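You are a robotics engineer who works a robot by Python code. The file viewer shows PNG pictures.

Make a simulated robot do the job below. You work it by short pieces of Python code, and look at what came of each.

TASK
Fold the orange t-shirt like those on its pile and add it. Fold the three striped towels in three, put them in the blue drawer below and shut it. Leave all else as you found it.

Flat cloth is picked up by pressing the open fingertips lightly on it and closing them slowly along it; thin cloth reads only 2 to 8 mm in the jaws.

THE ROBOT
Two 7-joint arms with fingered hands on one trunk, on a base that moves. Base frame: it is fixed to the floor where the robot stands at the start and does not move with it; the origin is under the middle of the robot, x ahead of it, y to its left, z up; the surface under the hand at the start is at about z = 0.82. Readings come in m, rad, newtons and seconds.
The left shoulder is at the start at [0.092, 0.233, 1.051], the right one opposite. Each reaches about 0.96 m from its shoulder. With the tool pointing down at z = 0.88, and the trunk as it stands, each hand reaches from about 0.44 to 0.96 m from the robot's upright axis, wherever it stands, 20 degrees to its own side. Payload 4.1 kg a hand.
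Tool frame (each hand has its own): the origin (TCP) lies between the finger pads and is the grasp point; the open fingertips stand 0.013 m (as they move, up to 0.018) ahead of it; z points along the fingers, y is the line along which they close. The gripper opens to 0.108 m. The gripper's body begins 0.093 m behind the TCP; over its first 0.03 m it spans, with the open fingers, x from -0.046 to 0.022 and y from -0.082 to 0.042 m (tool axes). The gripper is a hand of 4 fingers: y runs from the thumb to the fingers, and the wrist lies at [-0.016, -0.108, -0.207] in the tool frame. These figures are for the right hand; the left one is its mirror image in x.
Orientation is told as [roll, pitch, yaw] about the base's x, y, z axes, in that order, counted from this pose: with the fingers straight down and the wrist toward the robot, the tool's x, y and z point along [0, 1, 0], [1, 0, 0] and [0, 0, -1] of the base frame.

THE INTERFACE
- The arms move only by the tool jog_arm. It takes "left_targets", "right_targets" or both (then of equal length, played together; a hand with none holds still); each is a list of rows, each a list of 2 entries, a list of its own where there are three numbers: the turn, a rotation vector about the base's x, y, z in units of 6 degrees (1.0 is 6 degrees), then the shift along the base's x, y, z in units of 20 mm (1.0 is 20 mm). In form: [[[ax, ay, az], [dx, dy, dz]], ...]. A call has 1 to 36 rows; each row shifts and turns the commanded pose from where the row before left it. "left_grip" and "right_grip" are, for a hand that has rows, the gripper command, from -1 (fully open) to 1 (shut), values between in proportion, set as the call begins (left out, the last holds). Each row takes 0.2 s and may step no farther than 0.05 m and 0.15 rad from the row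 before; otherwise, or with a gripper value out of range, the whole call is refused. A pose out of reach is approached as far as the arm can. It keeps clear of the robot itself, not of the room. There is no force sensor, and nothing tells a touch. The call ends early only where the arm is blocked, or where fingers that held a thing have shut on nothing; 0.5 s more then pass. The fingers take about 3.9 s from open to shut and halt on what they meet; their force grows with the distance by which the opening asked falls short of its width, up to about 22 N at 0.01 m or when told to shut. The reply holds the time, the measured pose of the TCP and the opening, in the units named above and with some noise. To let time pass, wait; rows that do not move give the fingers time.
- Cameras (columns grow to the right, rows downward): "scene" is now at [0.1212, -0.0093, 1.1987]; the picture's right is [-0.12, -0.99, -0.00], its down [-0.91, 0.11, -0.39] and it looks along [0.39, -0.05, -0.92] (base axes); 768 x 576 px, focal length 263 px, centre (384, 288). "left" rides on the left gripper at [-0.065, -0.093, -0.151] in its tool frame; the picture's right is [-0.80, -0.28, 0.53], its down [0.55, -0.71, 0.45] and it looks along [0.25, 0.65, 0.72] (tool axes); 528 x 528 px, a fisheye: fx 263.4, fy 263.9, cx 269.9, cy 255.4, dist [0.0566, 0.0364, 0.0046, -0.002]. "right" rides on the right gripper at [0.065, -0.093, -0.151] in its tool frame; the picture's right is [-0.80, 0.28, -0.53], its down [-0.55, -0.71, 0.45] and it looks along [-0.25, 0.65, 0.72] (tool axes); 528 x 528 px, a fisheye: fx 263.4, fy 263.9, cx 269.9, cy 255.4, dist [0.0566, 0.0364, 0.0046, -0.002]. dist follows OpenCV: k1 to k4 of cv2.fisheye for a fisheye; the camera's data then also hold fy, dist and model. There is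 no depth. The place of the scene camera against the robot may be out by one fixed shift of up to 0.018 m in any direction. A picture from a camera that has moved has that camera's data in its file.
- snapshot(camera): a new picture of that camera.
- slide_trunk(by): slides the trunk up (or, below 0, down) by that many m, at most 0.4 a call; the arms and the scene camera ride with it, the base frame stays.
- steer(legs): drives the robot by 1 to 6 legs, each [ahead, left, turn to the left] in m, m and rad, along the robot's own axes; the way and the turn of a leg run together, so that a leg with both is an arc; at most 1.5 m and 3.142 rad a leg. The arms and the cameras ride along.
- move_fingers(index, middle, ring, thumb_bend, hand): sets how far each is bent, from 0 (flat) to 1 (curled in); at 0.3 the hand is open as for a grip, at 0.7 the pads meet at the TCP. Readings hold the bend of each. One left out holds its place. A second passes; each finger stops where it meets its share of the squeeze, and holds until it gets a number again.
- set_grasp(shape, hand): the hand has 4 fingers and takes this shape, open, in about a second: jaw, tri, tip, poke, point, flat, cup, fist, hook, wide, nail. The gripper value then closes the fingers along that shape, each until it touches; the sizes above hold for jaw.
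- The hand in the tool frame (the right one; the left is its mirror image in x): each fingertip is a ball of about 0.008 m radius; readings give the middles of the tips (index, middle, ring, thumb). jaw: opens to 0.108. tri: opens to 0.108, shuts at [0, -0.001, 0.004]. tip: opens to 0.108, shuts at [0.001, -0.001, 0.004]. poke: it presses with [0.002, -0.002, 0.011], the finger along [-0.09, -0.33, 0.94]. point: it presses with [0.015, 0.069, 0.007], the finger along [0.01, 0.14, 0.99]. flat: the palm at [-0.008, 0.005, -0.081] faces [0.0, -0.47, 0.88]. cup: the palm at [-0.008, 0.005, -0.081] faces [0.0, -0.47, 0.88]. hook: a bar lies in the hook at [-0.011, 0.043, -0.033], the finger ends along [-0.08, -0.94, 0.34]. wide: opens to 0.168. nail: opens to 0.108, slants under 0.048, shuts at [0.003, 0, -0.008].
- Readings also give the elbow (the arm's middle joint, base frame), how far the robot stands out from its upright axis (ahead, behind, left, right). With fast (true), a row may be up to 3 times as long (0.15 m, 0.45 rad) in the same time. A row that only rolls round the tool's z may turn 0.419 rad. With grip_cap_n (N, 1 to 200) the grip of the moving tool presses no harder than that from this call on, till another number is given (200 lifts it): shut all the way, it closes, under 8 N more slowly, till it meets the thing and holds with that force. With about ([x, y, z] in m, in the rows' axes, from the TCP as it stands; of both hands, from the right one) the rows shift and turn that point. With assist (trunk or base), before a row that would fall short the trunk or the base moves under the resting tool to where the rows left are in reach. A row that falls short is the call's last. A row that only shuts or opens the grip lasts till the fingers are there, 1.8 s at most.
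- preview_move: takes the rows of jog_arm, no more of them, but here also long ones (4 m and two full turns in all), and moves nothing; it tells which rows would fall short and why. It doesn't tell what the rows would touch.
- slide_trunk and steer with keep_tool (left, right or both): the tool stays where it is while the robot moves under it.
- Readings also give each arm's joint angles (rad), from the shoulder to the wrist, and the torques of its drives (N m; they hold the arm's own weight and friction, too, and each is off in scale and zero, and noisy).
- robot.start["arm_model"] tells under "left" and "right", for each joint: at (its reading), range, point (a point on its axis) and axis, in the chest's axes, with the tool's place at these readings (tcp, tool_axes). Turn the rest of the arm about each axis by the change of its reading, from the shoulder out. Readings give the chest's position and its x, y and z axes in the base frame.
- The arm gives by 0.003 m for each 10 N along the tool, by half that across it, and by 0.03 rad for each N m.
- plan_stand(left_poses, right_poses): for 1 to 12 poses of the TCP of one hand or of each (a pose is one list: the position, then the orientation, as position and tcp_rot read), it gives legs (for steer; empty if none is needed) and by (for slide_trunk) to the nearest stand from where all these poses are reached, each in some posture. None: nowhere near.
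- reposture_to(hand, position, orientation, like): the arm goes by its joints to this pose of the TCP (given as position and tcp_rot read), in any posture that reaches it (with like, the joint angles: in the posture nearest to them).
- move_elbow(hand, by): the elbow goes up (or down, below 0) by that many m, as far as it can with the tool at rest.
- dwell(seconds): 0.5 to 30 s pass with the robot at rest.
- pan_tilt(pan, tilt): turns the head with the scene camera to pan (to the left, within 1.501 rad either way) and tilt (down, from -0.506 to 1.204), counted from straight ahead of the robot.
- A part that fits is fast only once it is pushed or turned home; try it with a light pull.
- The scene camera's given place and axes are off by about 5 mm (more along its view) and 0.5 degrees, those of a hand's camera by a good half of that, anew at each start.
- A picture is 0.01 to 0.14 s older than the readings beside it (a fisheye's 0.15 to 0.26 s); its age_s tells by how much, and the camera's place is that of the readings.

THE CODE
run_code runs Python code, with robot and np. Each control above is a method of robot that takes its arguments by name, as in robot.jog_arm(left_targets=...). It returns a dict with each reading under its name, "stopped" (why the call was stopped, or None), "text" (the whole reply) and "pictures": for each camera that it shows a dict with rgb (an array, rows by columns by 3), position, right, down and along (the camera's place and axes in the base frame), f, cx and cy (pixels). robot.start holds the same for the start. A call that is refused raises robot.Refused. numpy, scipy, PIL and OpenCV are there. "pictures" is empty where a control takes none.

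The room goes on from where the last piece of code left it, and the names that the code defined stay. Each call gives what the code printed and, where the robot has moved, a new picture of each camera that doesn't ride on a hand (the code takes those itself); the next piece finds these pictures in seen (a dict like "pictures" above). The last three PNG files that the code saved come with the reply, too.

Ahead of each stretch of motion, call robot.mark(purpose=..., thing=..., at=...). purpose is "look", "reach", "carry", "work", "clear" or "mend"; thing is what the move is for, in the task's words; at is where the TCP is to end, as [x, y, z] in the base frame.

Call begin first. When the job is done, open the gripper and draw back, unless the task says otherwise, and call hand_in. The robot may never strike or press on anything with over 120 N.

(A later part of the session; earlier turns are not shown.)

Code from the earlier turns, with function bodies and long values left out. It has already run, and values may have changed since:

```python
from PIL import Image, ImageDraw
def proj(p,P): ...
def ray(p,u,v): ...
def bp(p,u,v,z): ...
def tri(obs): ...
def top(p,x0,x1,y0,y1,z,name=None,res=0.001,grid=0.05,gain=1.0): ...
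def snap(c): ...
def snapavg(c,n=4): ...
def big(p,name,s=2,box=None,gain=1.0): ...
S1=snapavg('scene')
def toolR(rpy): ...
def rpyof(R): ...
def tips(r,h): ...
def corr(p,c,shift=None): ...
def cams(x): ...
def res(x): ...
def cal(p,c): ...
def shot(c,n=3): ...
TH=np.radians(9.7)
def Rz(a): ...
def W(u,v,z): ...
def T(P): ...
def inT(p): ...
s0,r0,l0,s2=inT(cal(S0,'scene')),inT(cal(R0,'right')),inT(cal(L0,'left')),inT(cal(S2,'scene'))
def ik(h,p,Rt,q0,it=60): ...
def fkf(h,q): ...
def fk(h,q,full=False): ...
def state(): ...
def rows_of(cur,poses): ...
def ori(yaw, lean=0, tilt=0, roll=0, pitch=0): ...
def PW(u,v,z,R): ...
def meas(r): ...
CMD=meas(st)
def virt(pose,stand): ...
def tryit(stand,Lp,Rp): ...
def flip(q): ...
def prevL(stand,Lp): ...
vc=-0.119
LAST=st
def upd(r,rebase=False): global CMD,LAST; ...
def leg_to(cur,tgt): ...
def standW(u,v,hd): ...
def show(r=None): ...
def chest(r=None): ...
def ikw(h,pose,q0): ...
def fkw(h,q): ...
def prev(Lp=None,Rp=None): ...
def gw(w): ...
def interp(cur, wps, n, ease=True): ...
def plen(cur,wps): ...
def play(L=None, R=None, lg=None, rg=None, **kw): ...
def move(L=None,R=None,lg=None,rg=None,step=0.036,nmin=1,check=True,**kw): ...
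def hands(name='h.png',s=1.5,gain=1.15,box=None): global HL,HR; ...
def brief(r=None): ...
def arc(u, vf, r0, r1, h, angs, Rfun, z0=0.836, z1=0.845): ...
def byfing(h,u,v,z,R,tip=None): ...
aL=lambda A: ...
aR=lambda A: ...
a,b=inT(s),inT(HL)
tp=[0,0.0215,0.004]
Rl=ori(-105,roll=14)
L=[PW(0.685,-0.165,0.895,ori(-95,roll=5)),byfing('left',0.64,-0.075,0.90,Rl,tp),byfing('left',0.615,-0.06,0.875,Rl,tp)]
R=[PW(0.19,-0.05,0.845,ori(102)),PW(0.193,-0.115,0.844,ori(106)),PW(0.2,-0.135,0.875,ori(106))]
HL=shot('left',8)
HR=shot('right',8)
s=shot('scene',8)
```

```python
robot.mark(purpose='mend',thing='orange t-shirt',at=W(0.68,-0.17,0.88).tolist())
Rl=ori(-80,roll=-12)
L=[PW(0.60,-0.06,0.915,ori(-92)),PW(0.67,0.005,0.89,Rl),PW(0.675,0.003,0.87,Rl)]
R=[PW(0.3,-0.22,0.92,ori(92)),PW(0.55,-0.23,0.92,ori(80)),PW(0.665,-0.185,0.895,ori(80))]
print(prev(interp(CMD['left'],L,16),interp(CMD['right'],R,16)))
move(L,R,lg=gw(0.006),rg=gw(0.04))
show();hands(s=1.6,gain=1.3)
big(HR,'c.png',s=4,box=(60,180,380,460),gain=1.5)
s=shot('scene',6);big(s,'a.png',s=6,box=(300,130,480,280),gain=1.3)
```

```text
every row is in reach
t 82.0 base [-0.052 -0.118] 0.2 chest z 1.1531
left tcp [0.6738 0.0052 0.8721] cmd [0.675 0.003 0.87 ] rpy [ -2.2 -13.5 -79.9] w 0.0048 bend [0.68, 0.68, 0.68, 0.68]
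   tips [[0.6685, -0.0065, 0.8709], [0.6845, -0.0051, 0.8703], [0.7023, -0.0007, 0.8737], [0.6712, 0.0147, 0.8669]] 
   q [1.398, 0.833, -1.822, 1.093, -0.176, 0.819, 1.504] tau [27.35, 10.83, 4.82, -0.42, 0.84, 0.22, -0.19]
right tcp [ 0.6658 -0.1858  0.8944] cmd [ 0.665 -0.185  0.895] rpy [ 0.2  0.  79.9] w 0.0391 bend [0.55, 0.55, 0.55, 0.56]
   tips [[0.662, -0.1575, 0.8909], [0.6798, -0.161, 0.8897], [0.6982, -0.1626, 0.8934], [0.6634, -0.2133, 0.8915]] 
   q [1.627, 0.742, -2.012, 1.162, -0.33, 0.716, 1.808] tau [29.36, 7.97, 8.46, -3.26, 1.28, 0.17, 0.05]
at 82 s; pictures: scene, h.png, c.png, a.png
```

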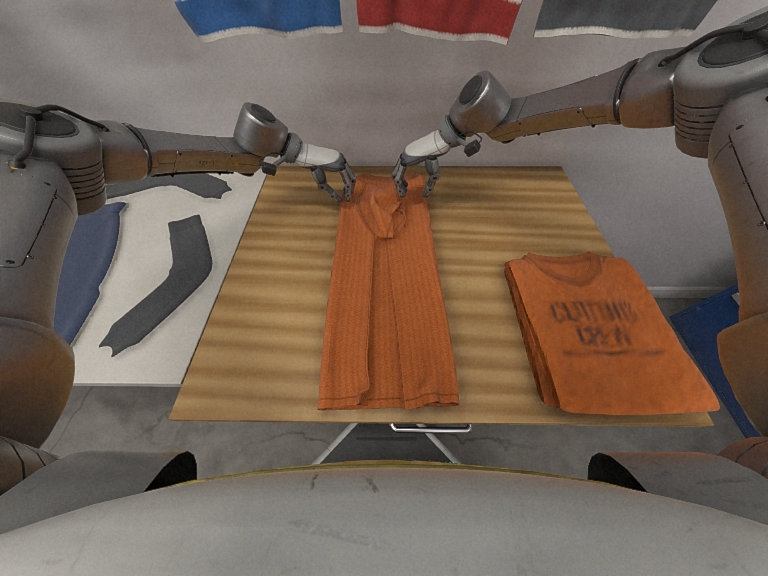

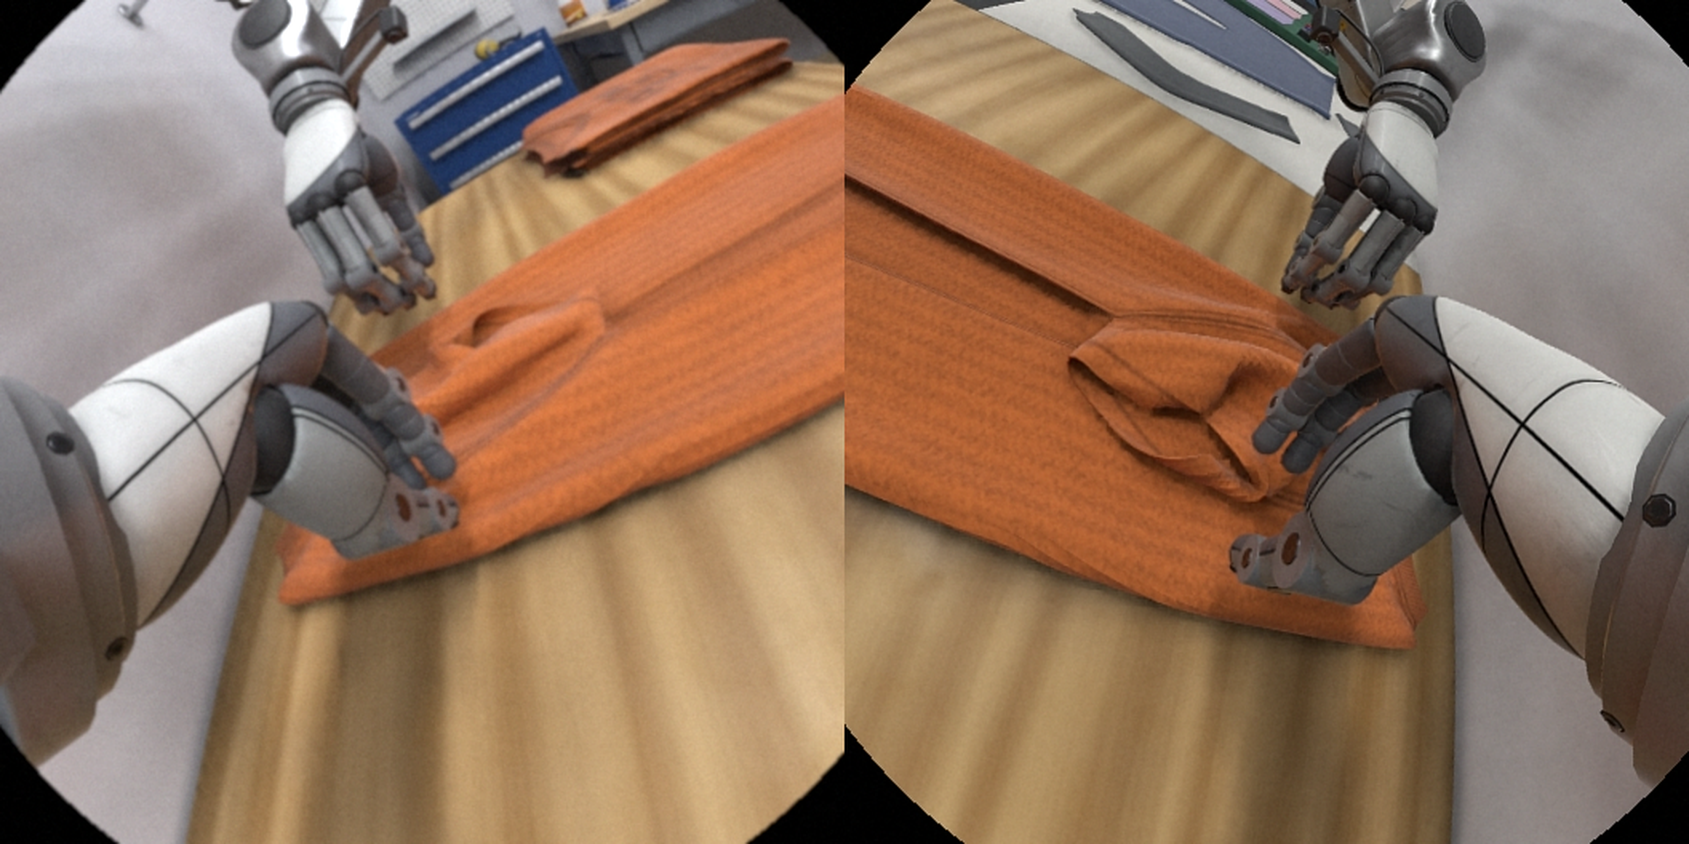

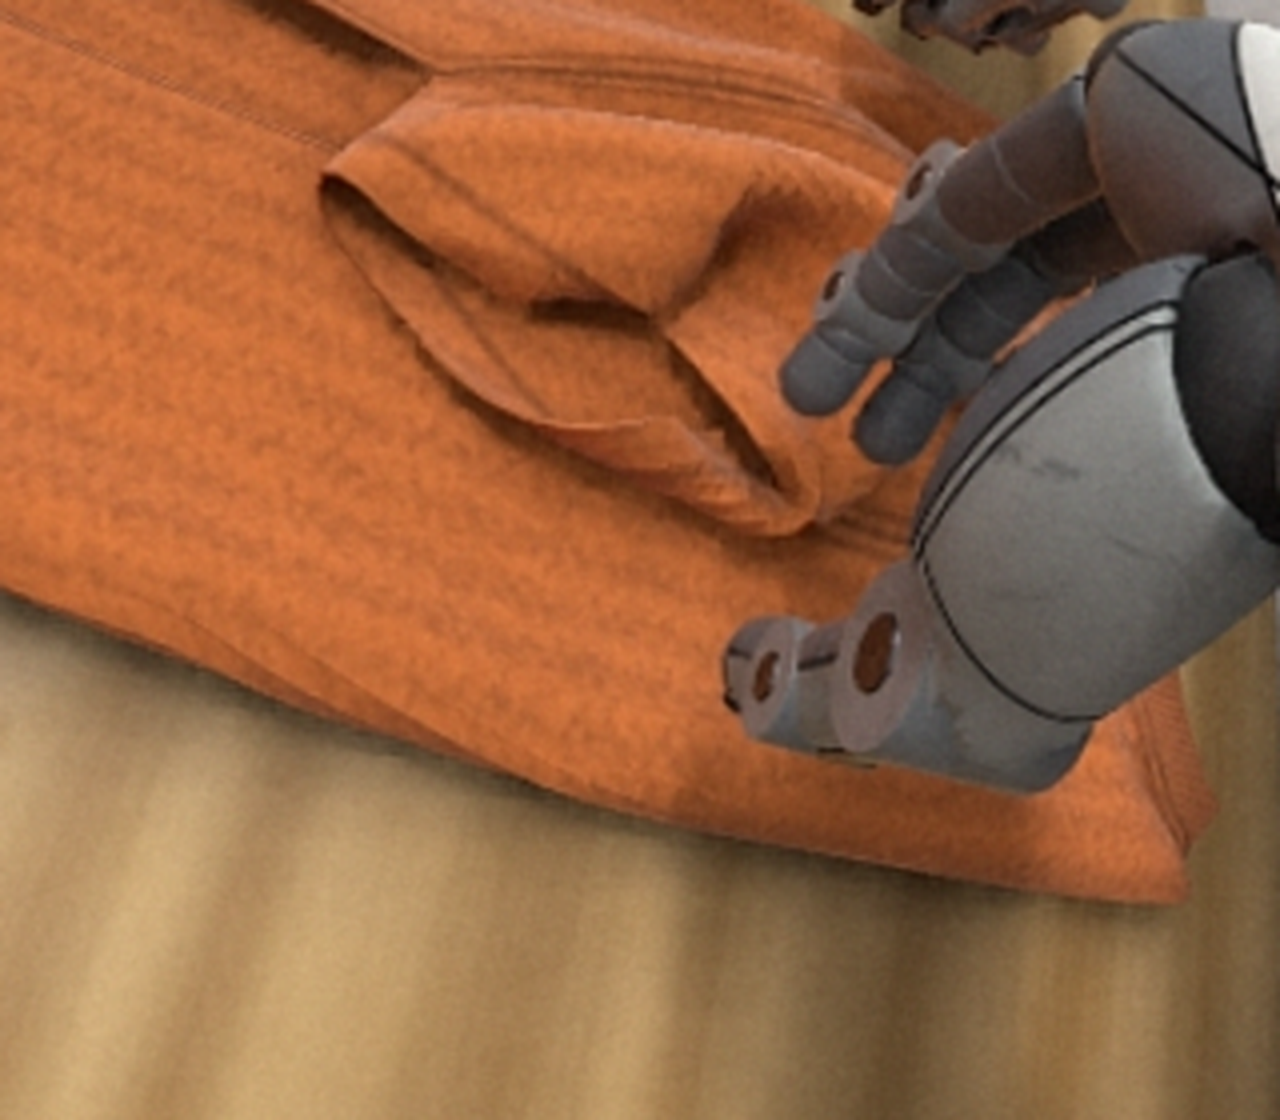

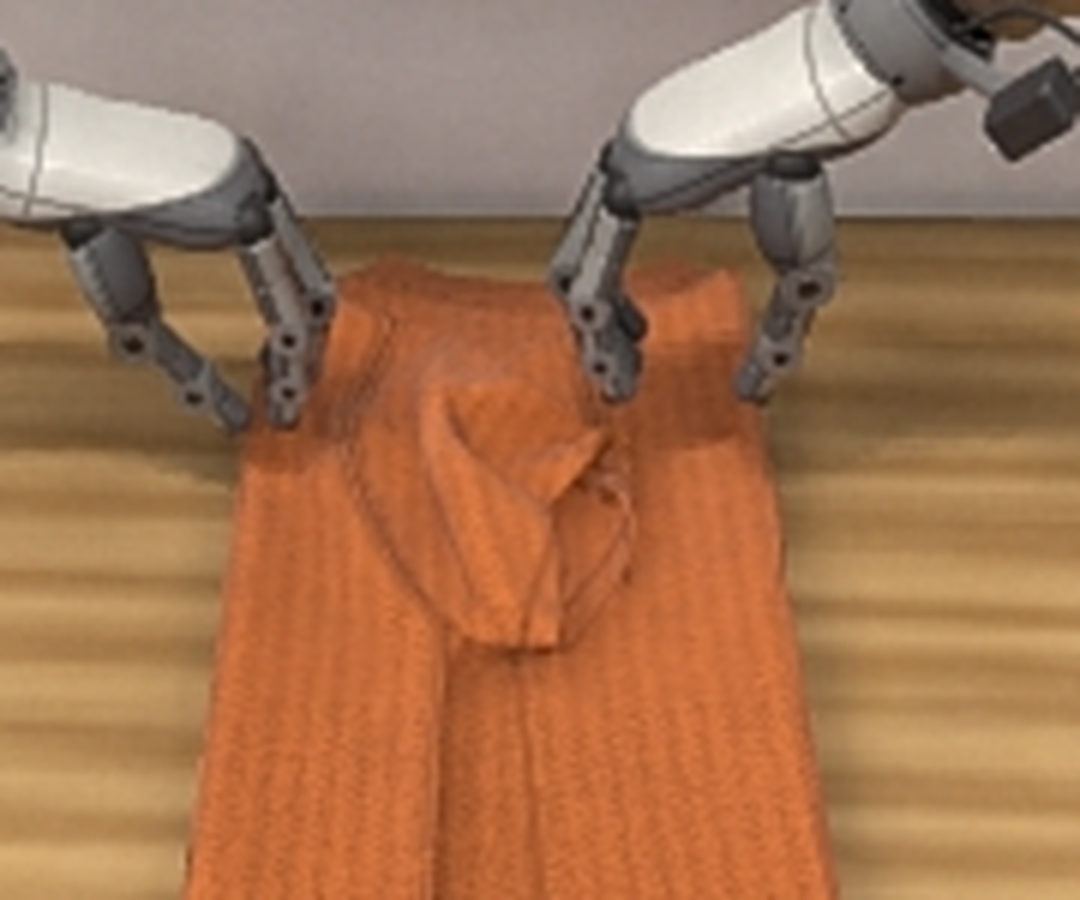

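```python
HR=shot('right',8);HL=shot('left',8)
a,b,c=inT(s),inT(HR),inT(HL)
print('near corner',tri([(a,300+558/6,130+645/6),(b,60+322/4,180+178/4),(c,600/1.6,297/1.6)]))
print('kink',tri([(a,300+552/6,130+505/6),(b,60+660/4,180+320/4)]))
print('far',tri([(a,402,202.5),(b,262,305)]))
for z in(0.83,0.84,0.85): print(z,bp(b,257.5,312.5,z),bp(b,263,303,z),bp(b,227,284,z),bp(b,195,286,z))
big(HR,'c.png',s=8,box=(130,200,320,350),gain=1.6)
big(HL,'b.png',s=8,box=(230,160,400,300),gain=1.3)
top(b,0.5,0.85,-0.27,0.05,0.838,'t1.png',res=0.0004,grid=0.02,gain=1.5)
```

```text
near corner (array([ 0.5604, -0.1284,  0.8383]), [[-1.1, 0.7], [-1.0, 1.3], [-2.3, -1.4]])
kink (array([ 0.6417, -0.1284,  0.8458]), [[-0.2, -0.3], [-1.0, 0.6]])
far (array([ 0.6862, -0.1568,  0.8474]), [[-0.1, -0.2], [-0.5, 0.3]])
0.83 [ 0.6921 -0.1564  0.83  ] [ 0.6962 -0.1444  0.83  ] [ 0.6552 -0.1405  0.83  ] [ 0.6268 -0.1555  0.83  ]
0.84 [ 0.6872 -0.1613  0.84  ] [ 0.6911 -0.1499  0.84  ] [ 0.652  -0.1462  0.84  ] [ 0.625  -0.1605  0.84  ]
0.85 [ 0.6823 -0.1662  0.85  ] [ 0.686  -0.1553  0.85  ] [ 0.6489 -0.1518  0.85  ] [ 0.6232 -0.1654  0.85  ]
at 82 s; pictures: c.png, b.png, t1.png
```

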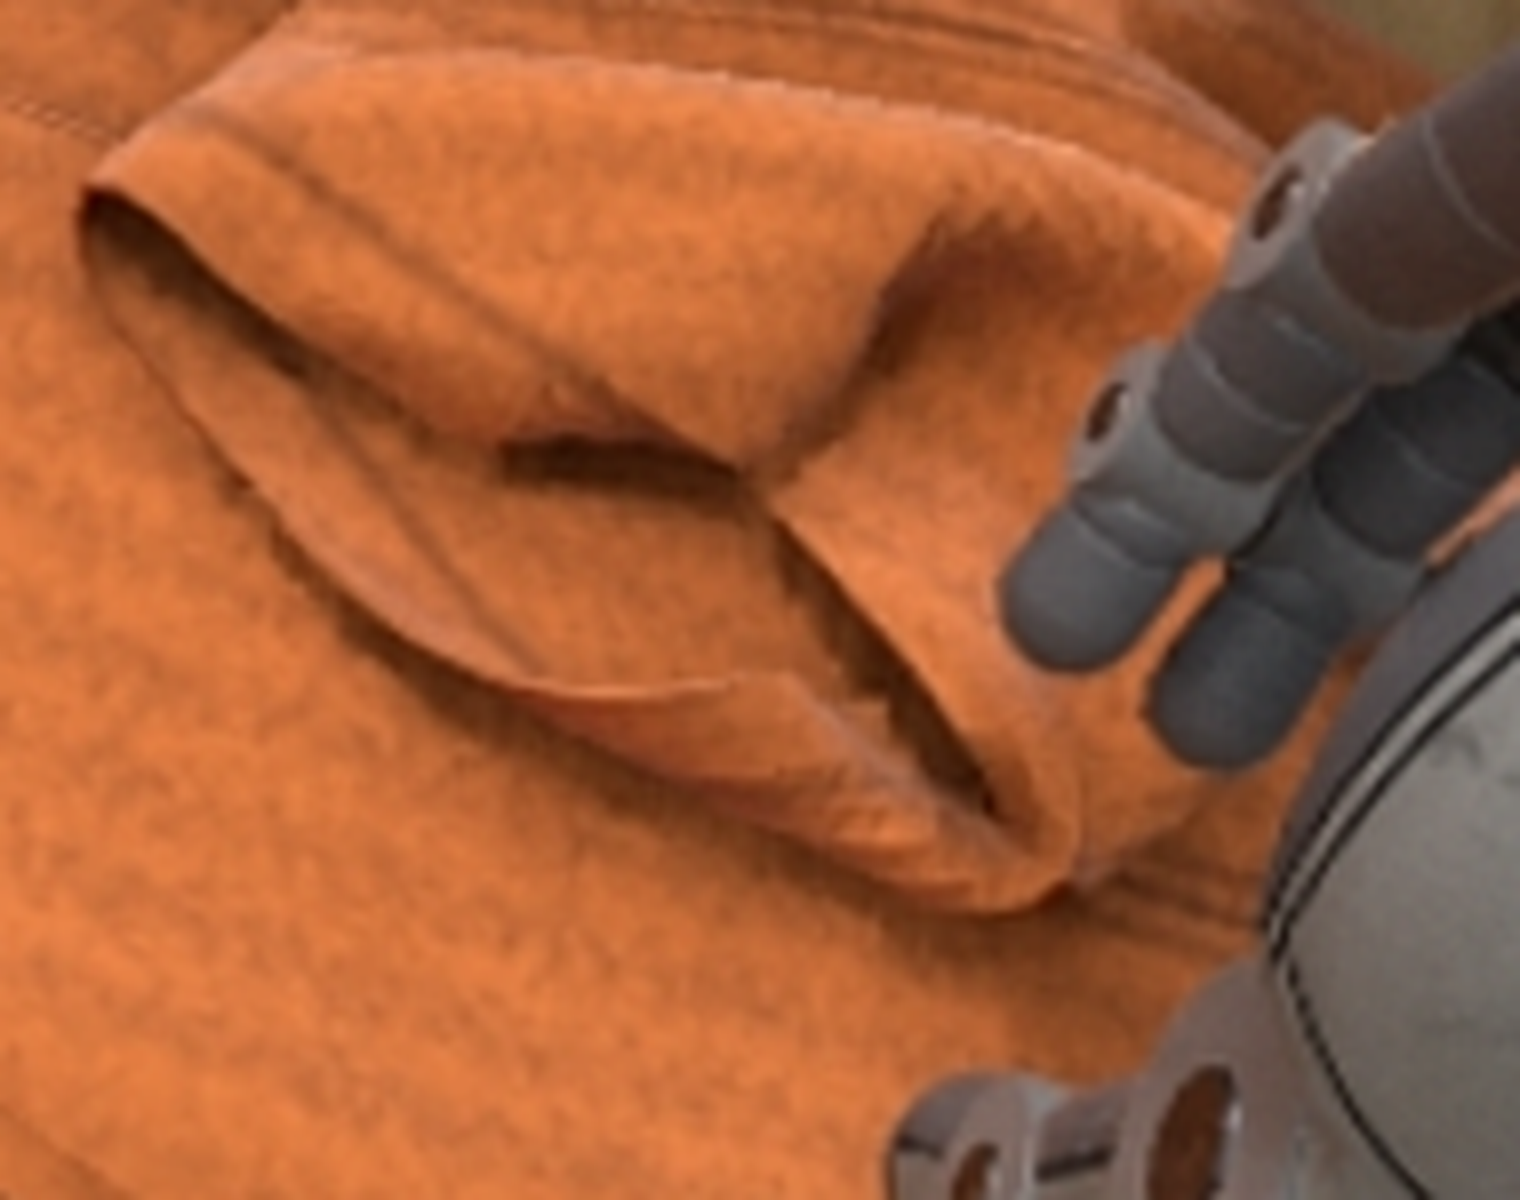

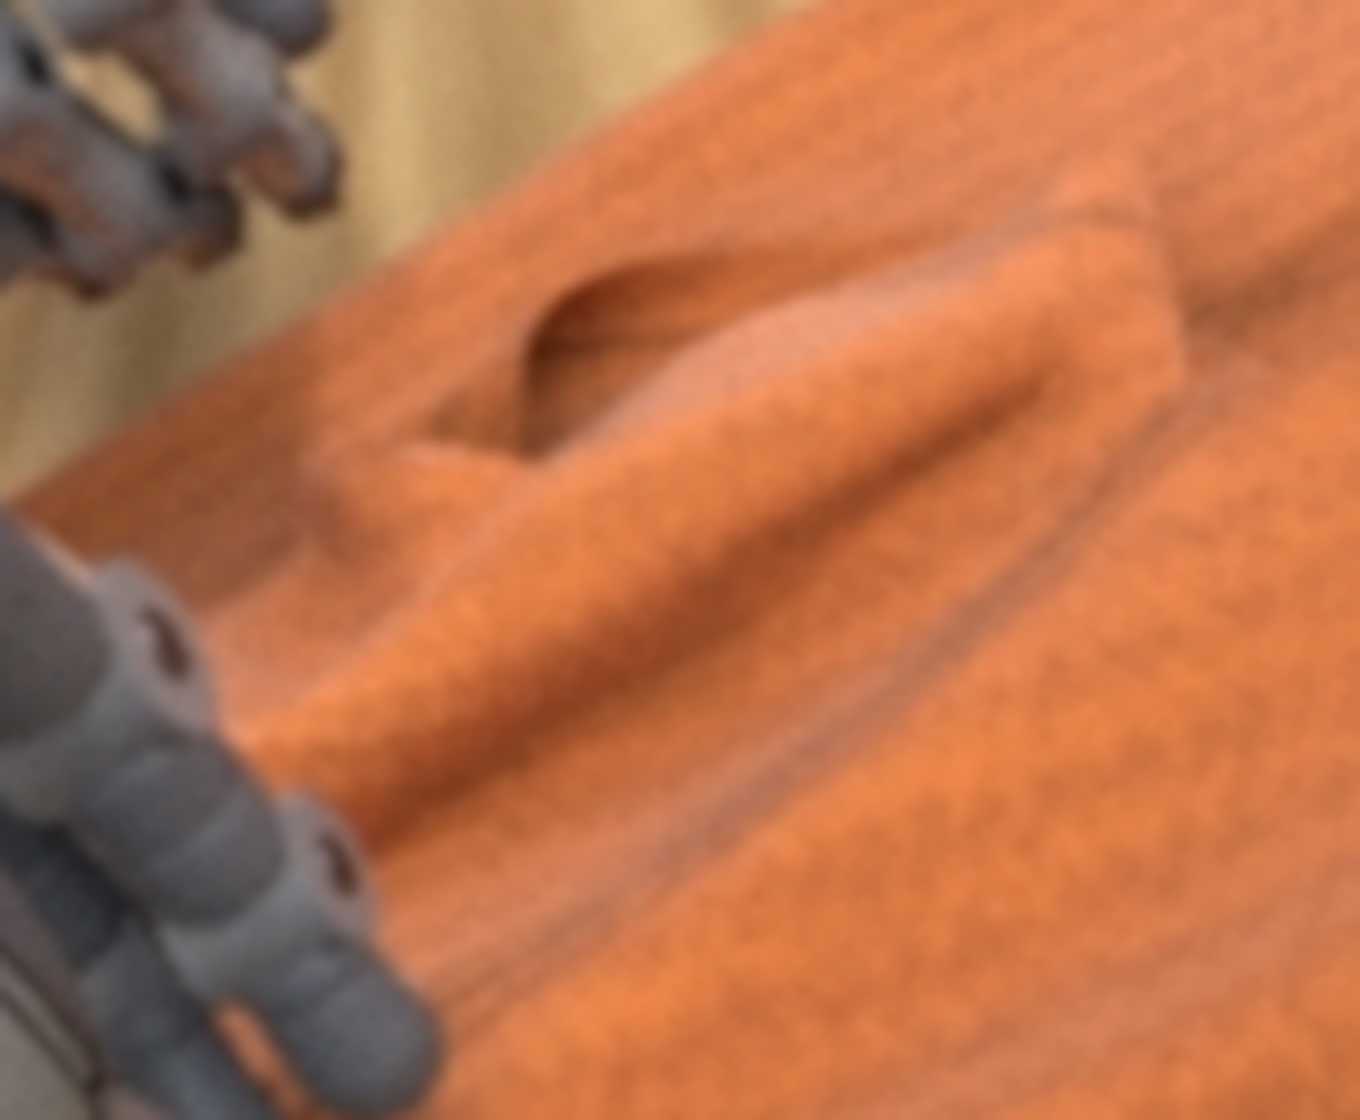

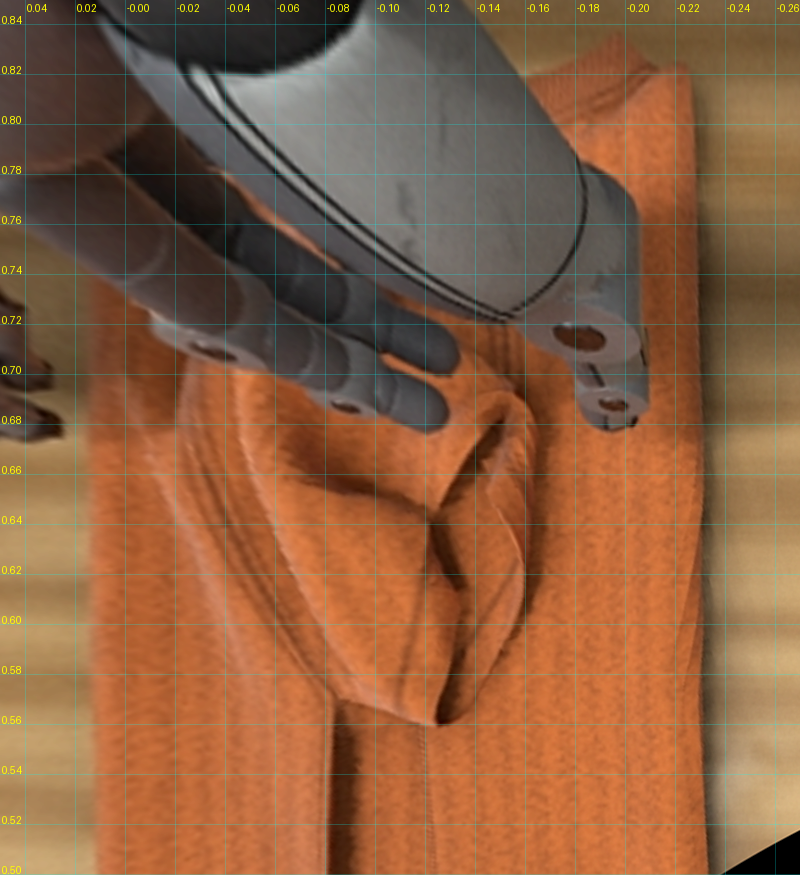

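```python
Rl=ori(-80,roll=-22);Rr=ori(80,roll=-12)
L=[PW(0.70,-0.006,0.86,Rl),PW(0.70,-0.008,0.838,Rl)]
R=[byfing('right',0.672,-0.10,0.885,Rr),byfing('right',0.672,-0.082,0.868,Rr),byfing('right',0.672,-0.088,0.845,Rr)]
R2=[byfing('right',0.674,-0.12,0.840,Rr),byfing('right',0.683,-0.205,0.838,Rr),byfing('right',0.683,-0.22,0.86,Rr)]
print(prev(interp(CMD['left'],L,8)+[L[-1]]*9,interp(CMD['right'],R,8)+interp(R[-1],R2,9)))
move(L,R,nmin=7);brief()
move(R=R2,step=0.017);brief()
hands(s=1.6,gain=1.3)
s=shot('scene',6);big(s,'a.png',s=6,box=(300,130,480,280),gain=1.3)
```

```text
every row is in reach
left tcp [ 0.699  -0.0062  0.8403] cmd [ 0.7   -0.008  0.838] w 0.0053 tipz [0.8412 0.8403 0.8428 0.8336] tool [ 0.0101  0.0039  0.0113  0.0042 -0.0107  0.0028] tau [28.54, 12.26, 3.6, -0.53, 0.6, 0.56, -0.13]
right tcp [ 0.6679 -0.115   0.8538] cmd [ 0.6671 -0.1141  0.8546] w 0.0391 tipz [0.8444 0.844  0.8481 0.8568] tool [ 0.0272  0.0035  0.0269  0.0047 -0.0275  0.0029] tau [30.91, 8.34, 6.45, -4.46, 1.25, 0.01, 0.02]
left tcp [ 0.699  -0.0066  0.8404] cmd [ 0.7   -0.008  0.838] w 0.0055 tipz [0.8413 0.8404 0.8429 0.8326] tool [ 0.0101  0.0039  0.0113  0.0042 -0.0121  0.0033] tau [27.85, 12.68, 3.37, -0.36, 0.51, 0.29, -0.23]
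right tcp [ 0.678  -0.2474  0.8692] cmd [ 0.6781 -0.2461  0.8696] w 0.0394 tipz [0.8598 0.86   0.8635 0.8721] tool [ 0.0272  0.0035  0.0276  0.004  -0.0275  0.0029] tau [30.21, 7.42, 7.32, -3.92, 1.18, 0.13, 0.12]
at 87 s; pictures: scene, h.png, a.png
```

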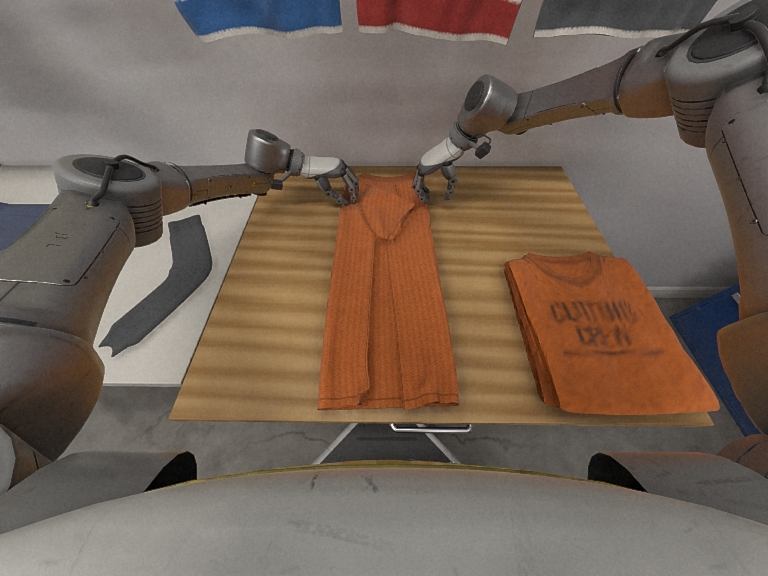

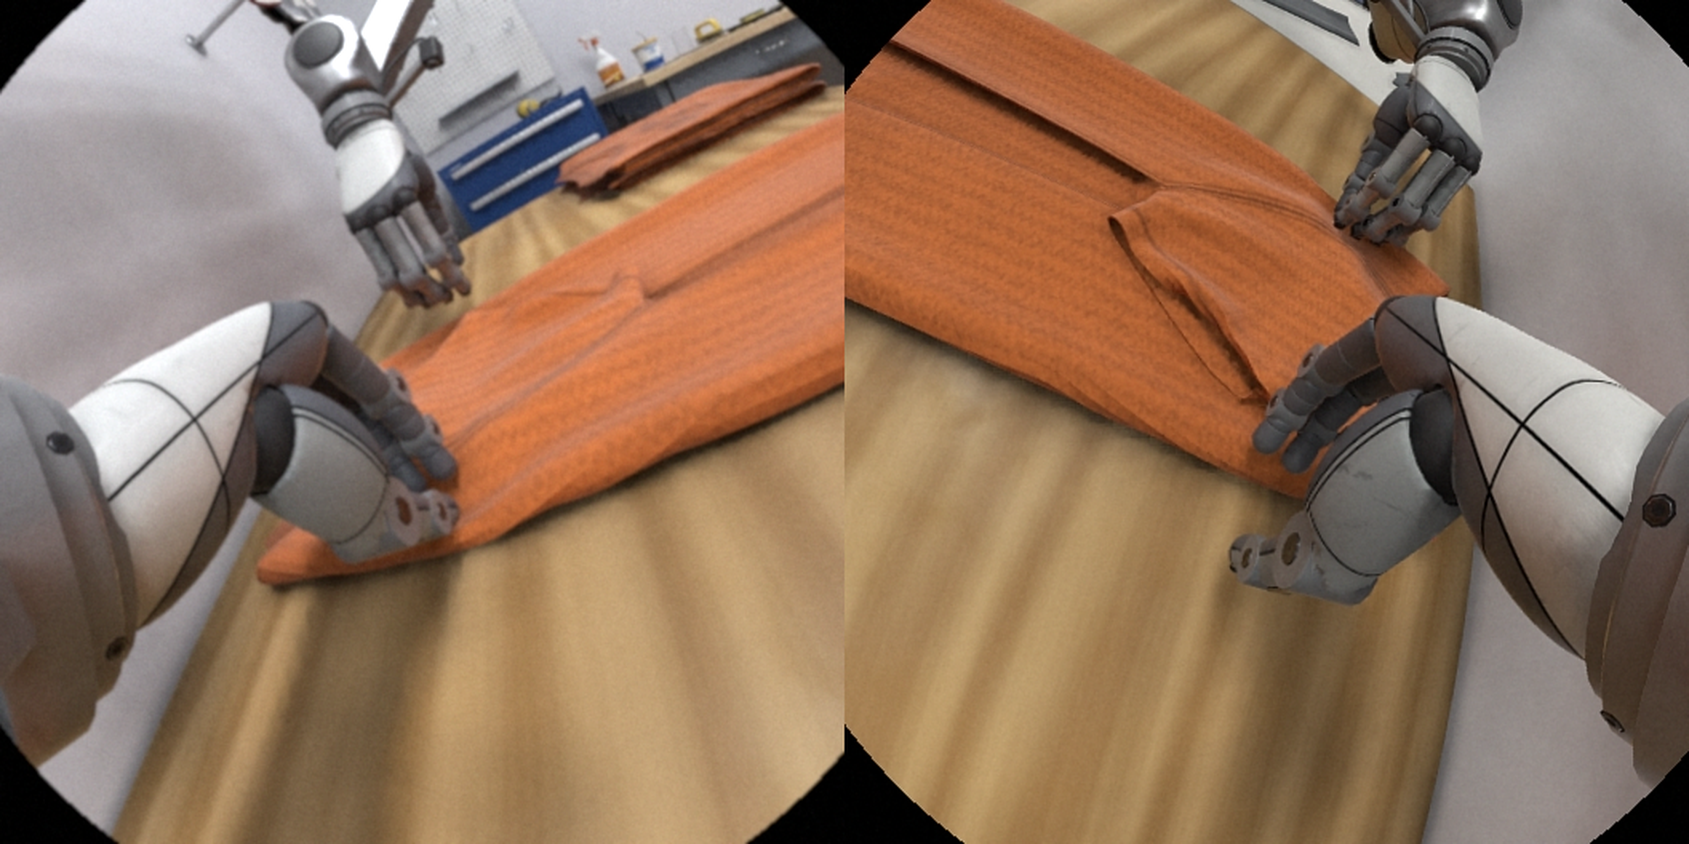

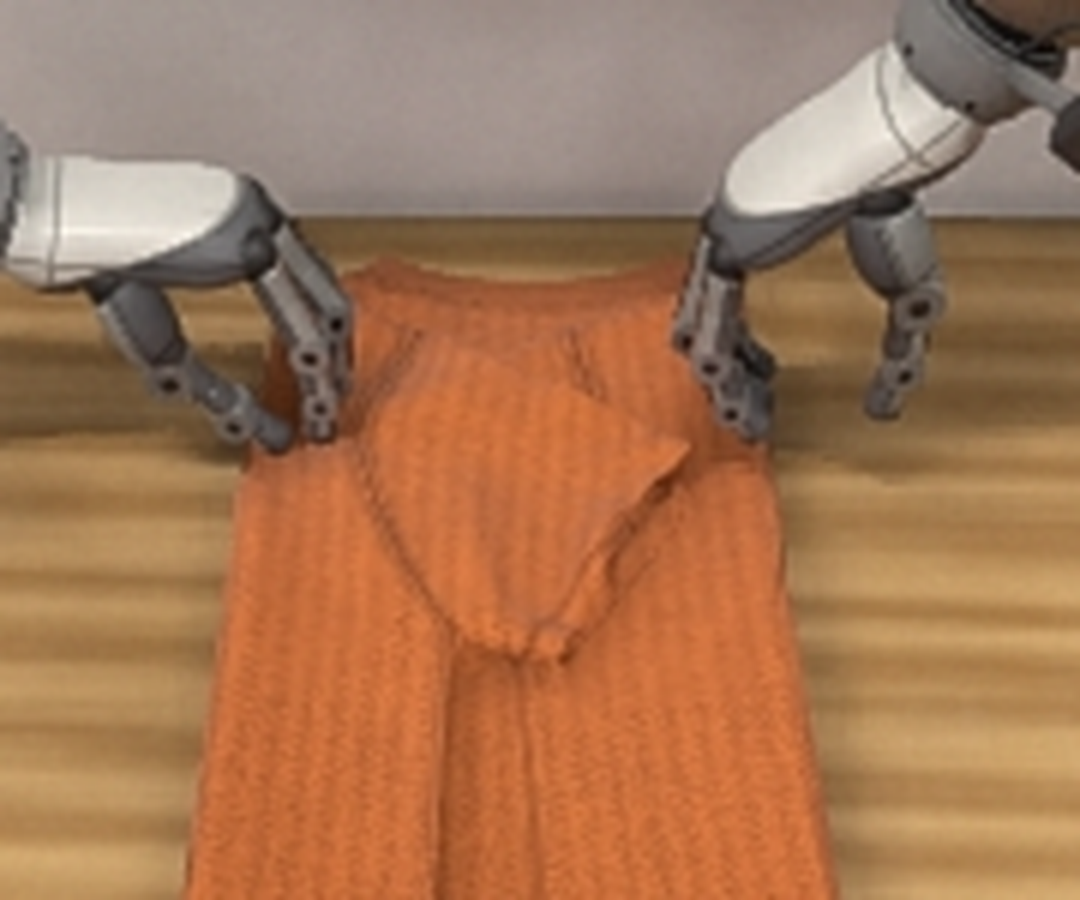

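```python
def shiftpose(pose,du=0,dv=0,dz=0): return (pose[0]+Rz(TH)@np.array([du,dv,dz]),pose[1])
def vprev(segs):
    # segs: list of (base offset du,dv from the present stand, Lposes, Rposes)
    Lp=[];Rp=[]
    for du,dv,L,R in segs:
        Lp+=[shiftpose(p,-du,-dv) for p in L];Rp+=[shiftpose(p,-du,-dv) for p in R]
    return prev(Lp,Rp)
def sym(u,z,yaw=8,pitch=0,vl=-0.012,vr=-0.228,du=0.006): return PW(u,vl,z,ori(-yaw,pitch=pitch)),PW(u+du,vr,z,ori(yaw,pitch=pitch))
def seg(du,*ps): return (du,0,[p[0] for p in ps],[p[1] for p in ps])
up=(PW(0.68,0.0,0.92,ori(-55)),PW(0.68,-0.25,0.92,ori(55)))
print(vprev([seg(0,up),seg(-0.37,sym(0.192,0.87),sym(0.192,0.835),sym(0.1,0.92),sym(0.03,1.0,pitch=10),sym(0.05,1.08,pitch=15),sym(0.2,1.1,pitch=20)),seg(-0.17,sym(0.4,1.1,pitch=20),sym(0.5,0.95,pitch=35),sym(0.54,0.86,pitch=35))]))
print(np.round(ori(0,pitch=30),2))
```

```text
left hand would fall short: row 5, 6 (row 5: joint 3, 4 at its end (1 is at the shoulder); short by 0.06 m and 0.087 rad; another posture of the arm reaches the last pose; with assist the robot looks for a place from which the rows are in reach)
right hand would fall short: row 5, 6 (row 5: joint 3, 4 at its end (1 is at the shoulder); short by 0.045 m and 0.07 rad; another posture of the arm reaches the last pose; with assist the robot looks for a place from which the rows are in reach)
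[[ 0.    0.87 -0.5 ]
 [ 1.    0.    0.  ]
 [ 0.   -0.5  -0.87]]
at 87 s; pictures: scene
```

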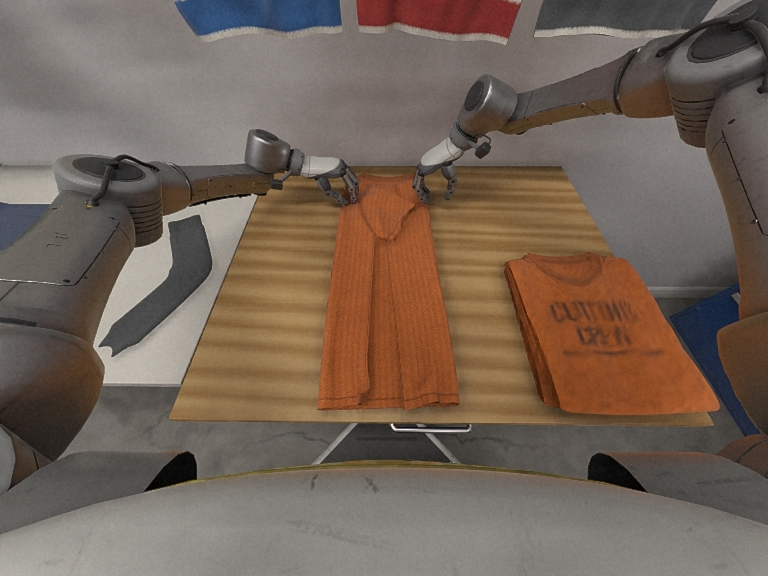

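```python
print(vprev([seg(0,up),seg(-0.45,sym(0.192,0.87),sym(0.192,0.835),sym(0.1,0.90),sym(-0.02,0.98,pitch=5),sym(0.07,1.05,pitch=20)),seg(-0.17,sym(0.35,1.05,pitch=20),sym(0.45,0.95,pitch=35),sym(0.49,0.86,pitch=45),sym(0.58,0.86,pitch=10))]))
```

```text
left hand would fall short: row 5 (row 5: joint 3, 4 at its end (1 is at the shoulder); short by 0.014 m and 0.0 rad; another posture of the arm reaches the last pose; with assist the robot looks for a place from which the rows are in reach)
right hand would fall short: row 5 (row 5: joint 3, 4 at its end (1 is at the shoulder); short by 0.005 m and 0.0 rad; another posture of the arm reaches the last pose; with assist the robot looks for a place from which the rows are in reach)
at 87 s; pictures: scene
```

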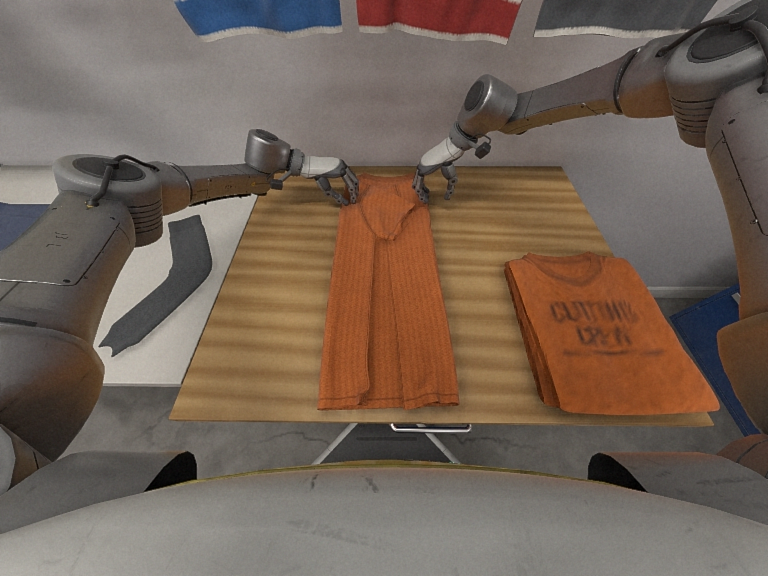

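```python
s1=inT(cal(S1,'scene'))
for n,px in[('cab corner',(153,302)),('cab left',(75,321)),('cab far',(169,251)),('wheel',(12,385)),('wall L',(240,203))]: print(n,bp(s1,*px,0))
for n,px in[('bench leg R',(630,305)),('wall R',(700,258)),('red',(745,303))]: print(n,bp(s2,*px,0))
robot.mark(purpose='reach',thing='orange t-shirt',at=W(0.192,-0.012,0.85).tolist())
move(L=[PW(0.70,-0.006,0.865,ori(-80,roll=-20)),PW(0.68,-0.005,0.91,ori(-50))],R=[PW(0.675,-0.245,0.89,ori(75,roll=-8)),PW(0.68,-0.24,0.91,ori(50))],lg=gw(0.034),rg=gw(0.034))
upd(robot.steer(legs=[leg_to(np.array(LAST['robot x, y, heading']),standW(-0.50,vc,0))]),True)
a,b=sym(0.194,0.885),sym(0.192,0.853)
move(L=[a[0],b[0]],R=[a[1],b[1]])
show();hands()
s=shot('scene');top(inT(s),0.1,0.95,-0.45,0.35,0.825,'t2.png',res=0.0008,gain=1.2)
I=Image.new('RGB',(1250,625));I.paste(top(inT(HL),0.1,0.35,-0.15,0.1,0.826,res=0.0004,grid=0.02,gain=1.3),(0,0));I.paste(top(inT(HR),0.1,0.35,-0.33,-0.08,0.826,res=0.0004,grid=0.02,gain=1.3),(625,0));I.save('t1.png')
```

```text
cab corner [-0.8067  1.9786  0.    ]
cab left [-1.2309  1.9819  0.    ]
cab far [-0.8017  2.7052  0.    ]
wheel [-1.3509  1.547   0.    ]
wall L [-0.1842  3.5918  0.    ]
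bench leg R [-2.005  -1.5393  0.    ]
wall R [-3.386  -2.1874  0.    ]
red [-2.9273 -1.4793  0.    ]
t 96.0 base [-0.497 -0.124] 0.4 chest z 1.1521
left tcp [ 0.1915 -0.0111  0.8536] cmd [ 0.192 -0.012  0.853] rpy [ 0.1  0.  -8. ] w 0.0322 bend [0.57, 0.58, 0.57, 0.58]
   tips [[0.2151, -0.0227, 0.8502], [0.2168, -0.0053, 0.8496], [0.2198, 0.0127, 0.8533], [0.1665, -0.0053, 0.8502]] 
   q [1.911, 0.7, -2.435, 1.859, 0.545, -0.532, 2.187] tau [25.82, 8.11, 3.13, -1.36, -0.44, -0.47, -0.24]
right tcp [ 0.1972 -0.2274  0.8537] cmd [ 0.198 -0.228  0.853] rpy [-0.1  0.   7.8] w 0.0343 bend [0.57, 0.57, 0.58, 0.57]
   tips [[0.2211, -0.2151, 0.8491], [0.2234, -0.2334, 0.849], [0.2258, -0.2518, 0.8535], [0.1716, -0.2329, 0.8515]] 
   q [1.752, 0.796, -2.175, 1.871, 0.682, -0.705, 1.902] tau [26.41, 6.6, 8.33, -1.03, -0.77, 0.1, -0.02]
at 96 s; pictures: scene, h.png, t2.png, t1.png
```

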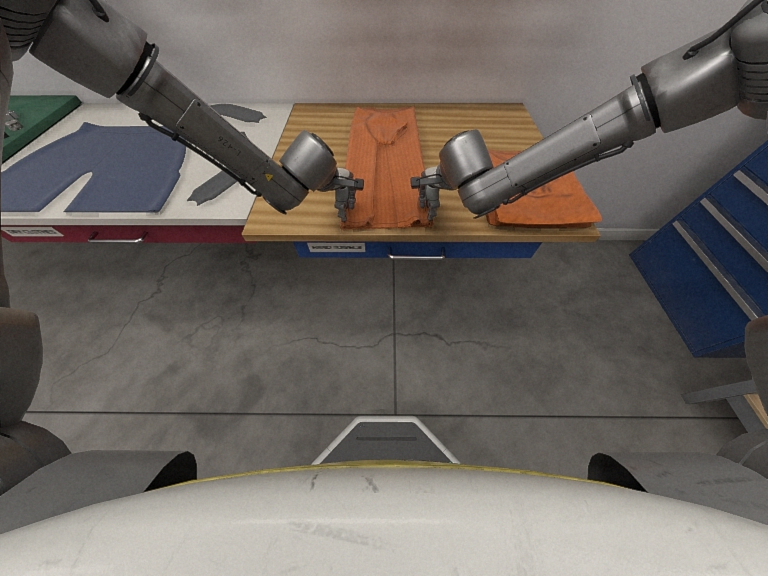

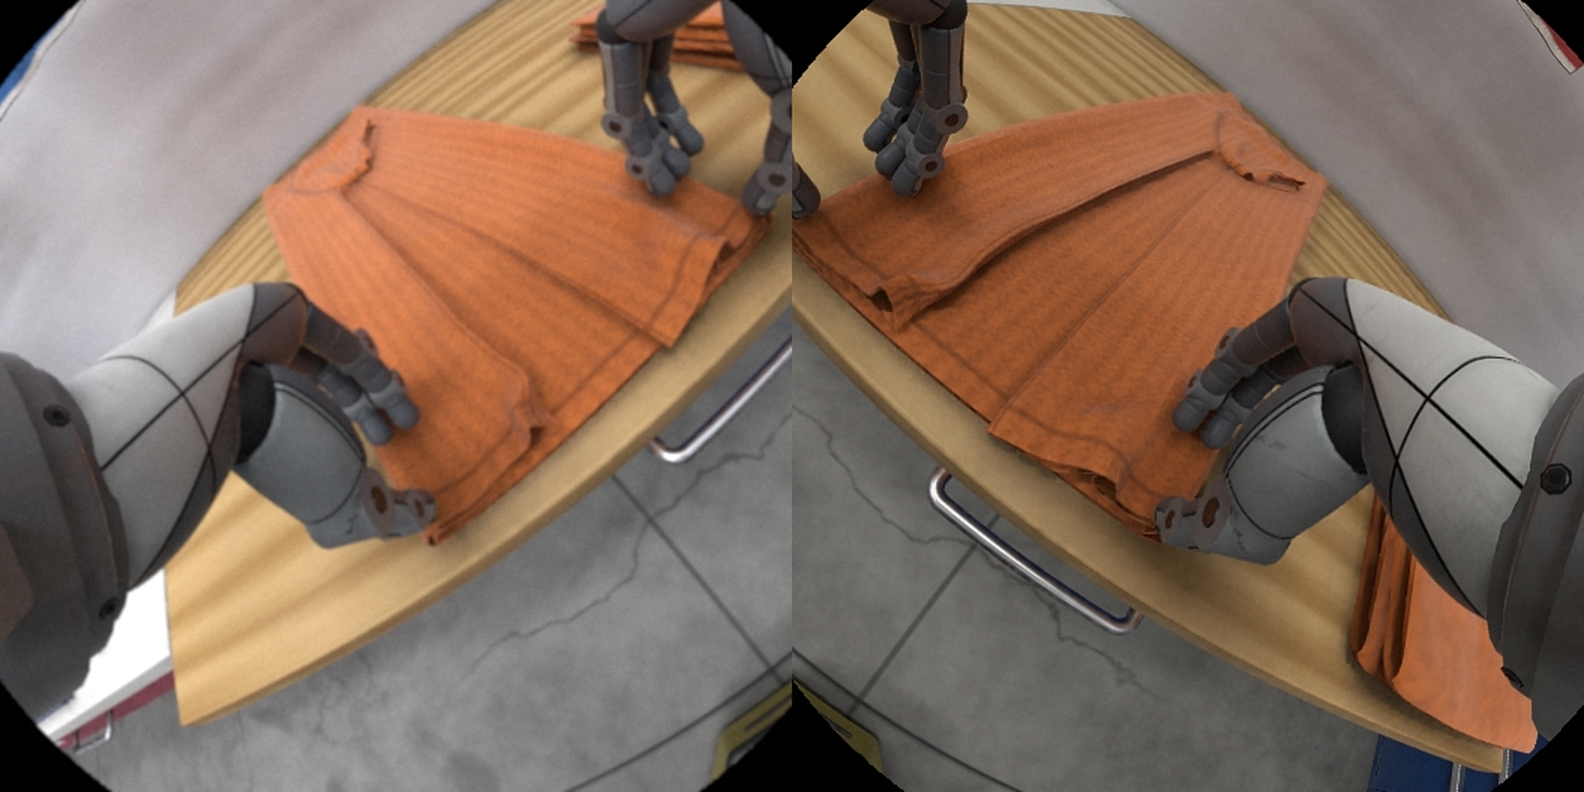

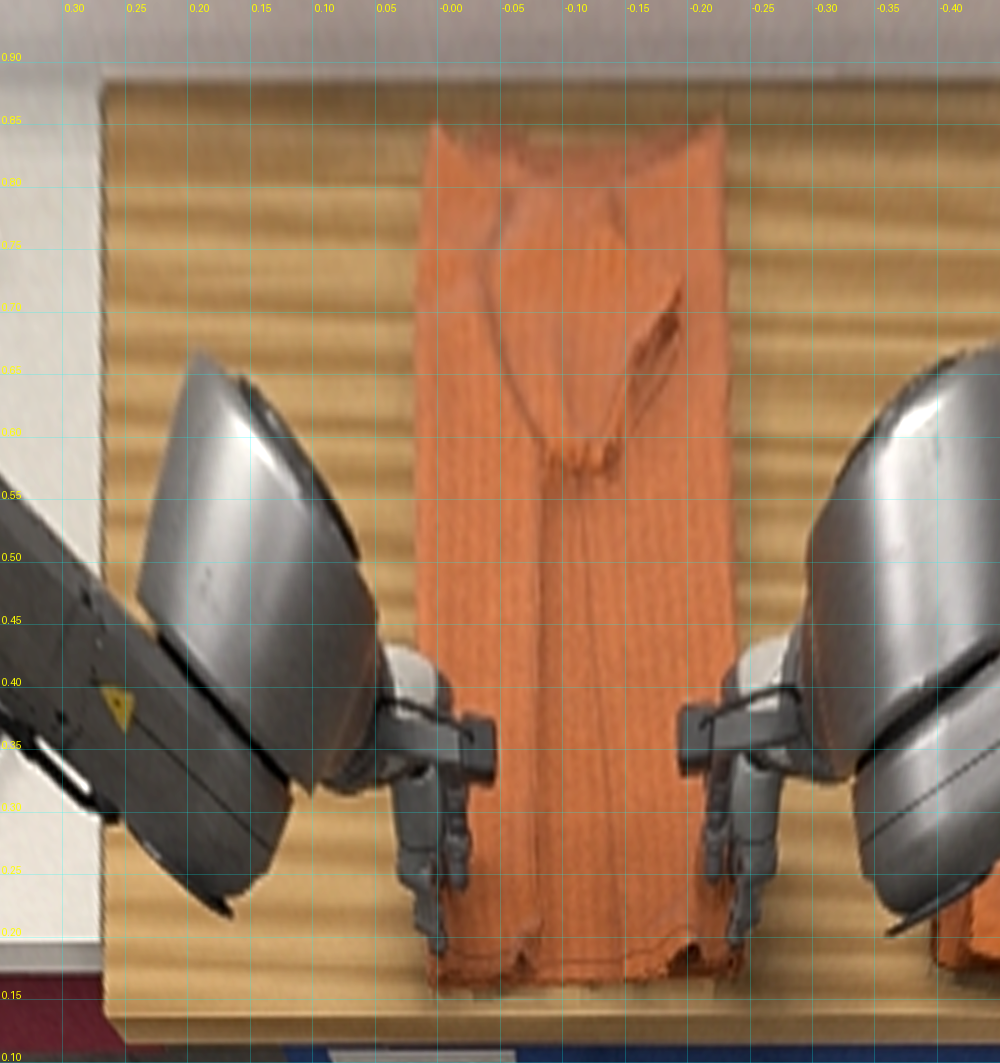

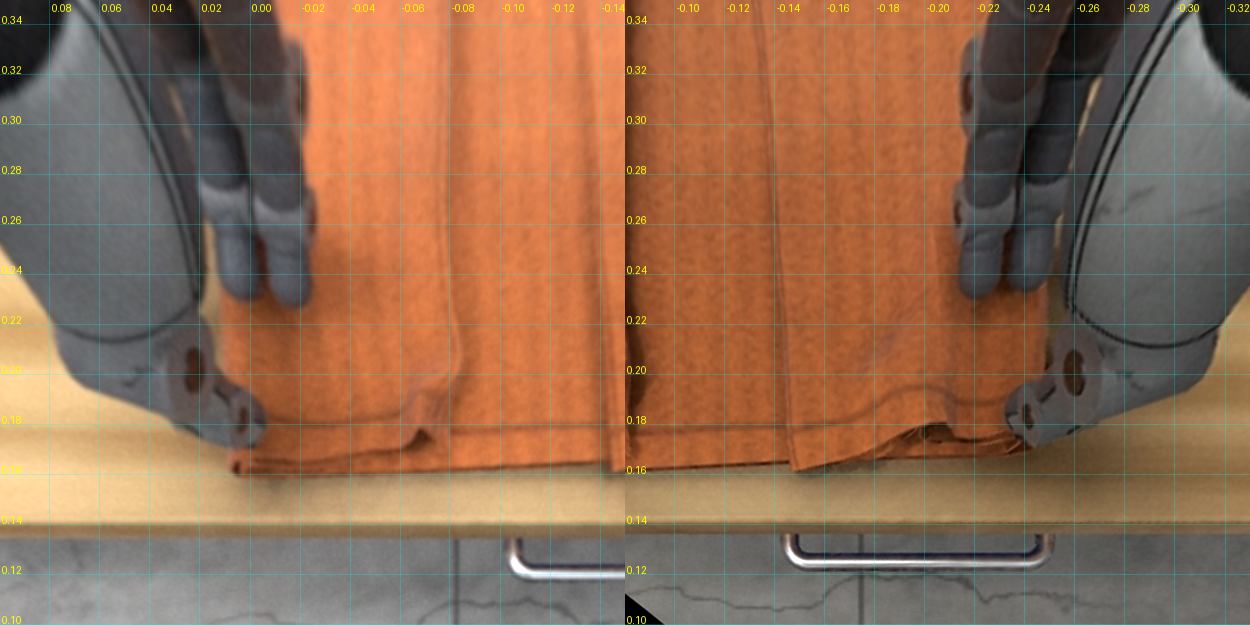

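```python
big(s,'b.png',s=6,box=(230,200,620,280),gain=1.3)
robot.mark(purpose='look',thing='striped towels',at=CMD['left'][0].tolist())
upd(robot.pan_tilt(pan=0,tilt=0.35))
S4=shot('scene',6);big(S4,'a.png',s=2,gain=1.1)
```

```text
at 97 s; pictures: scene, a.png
```

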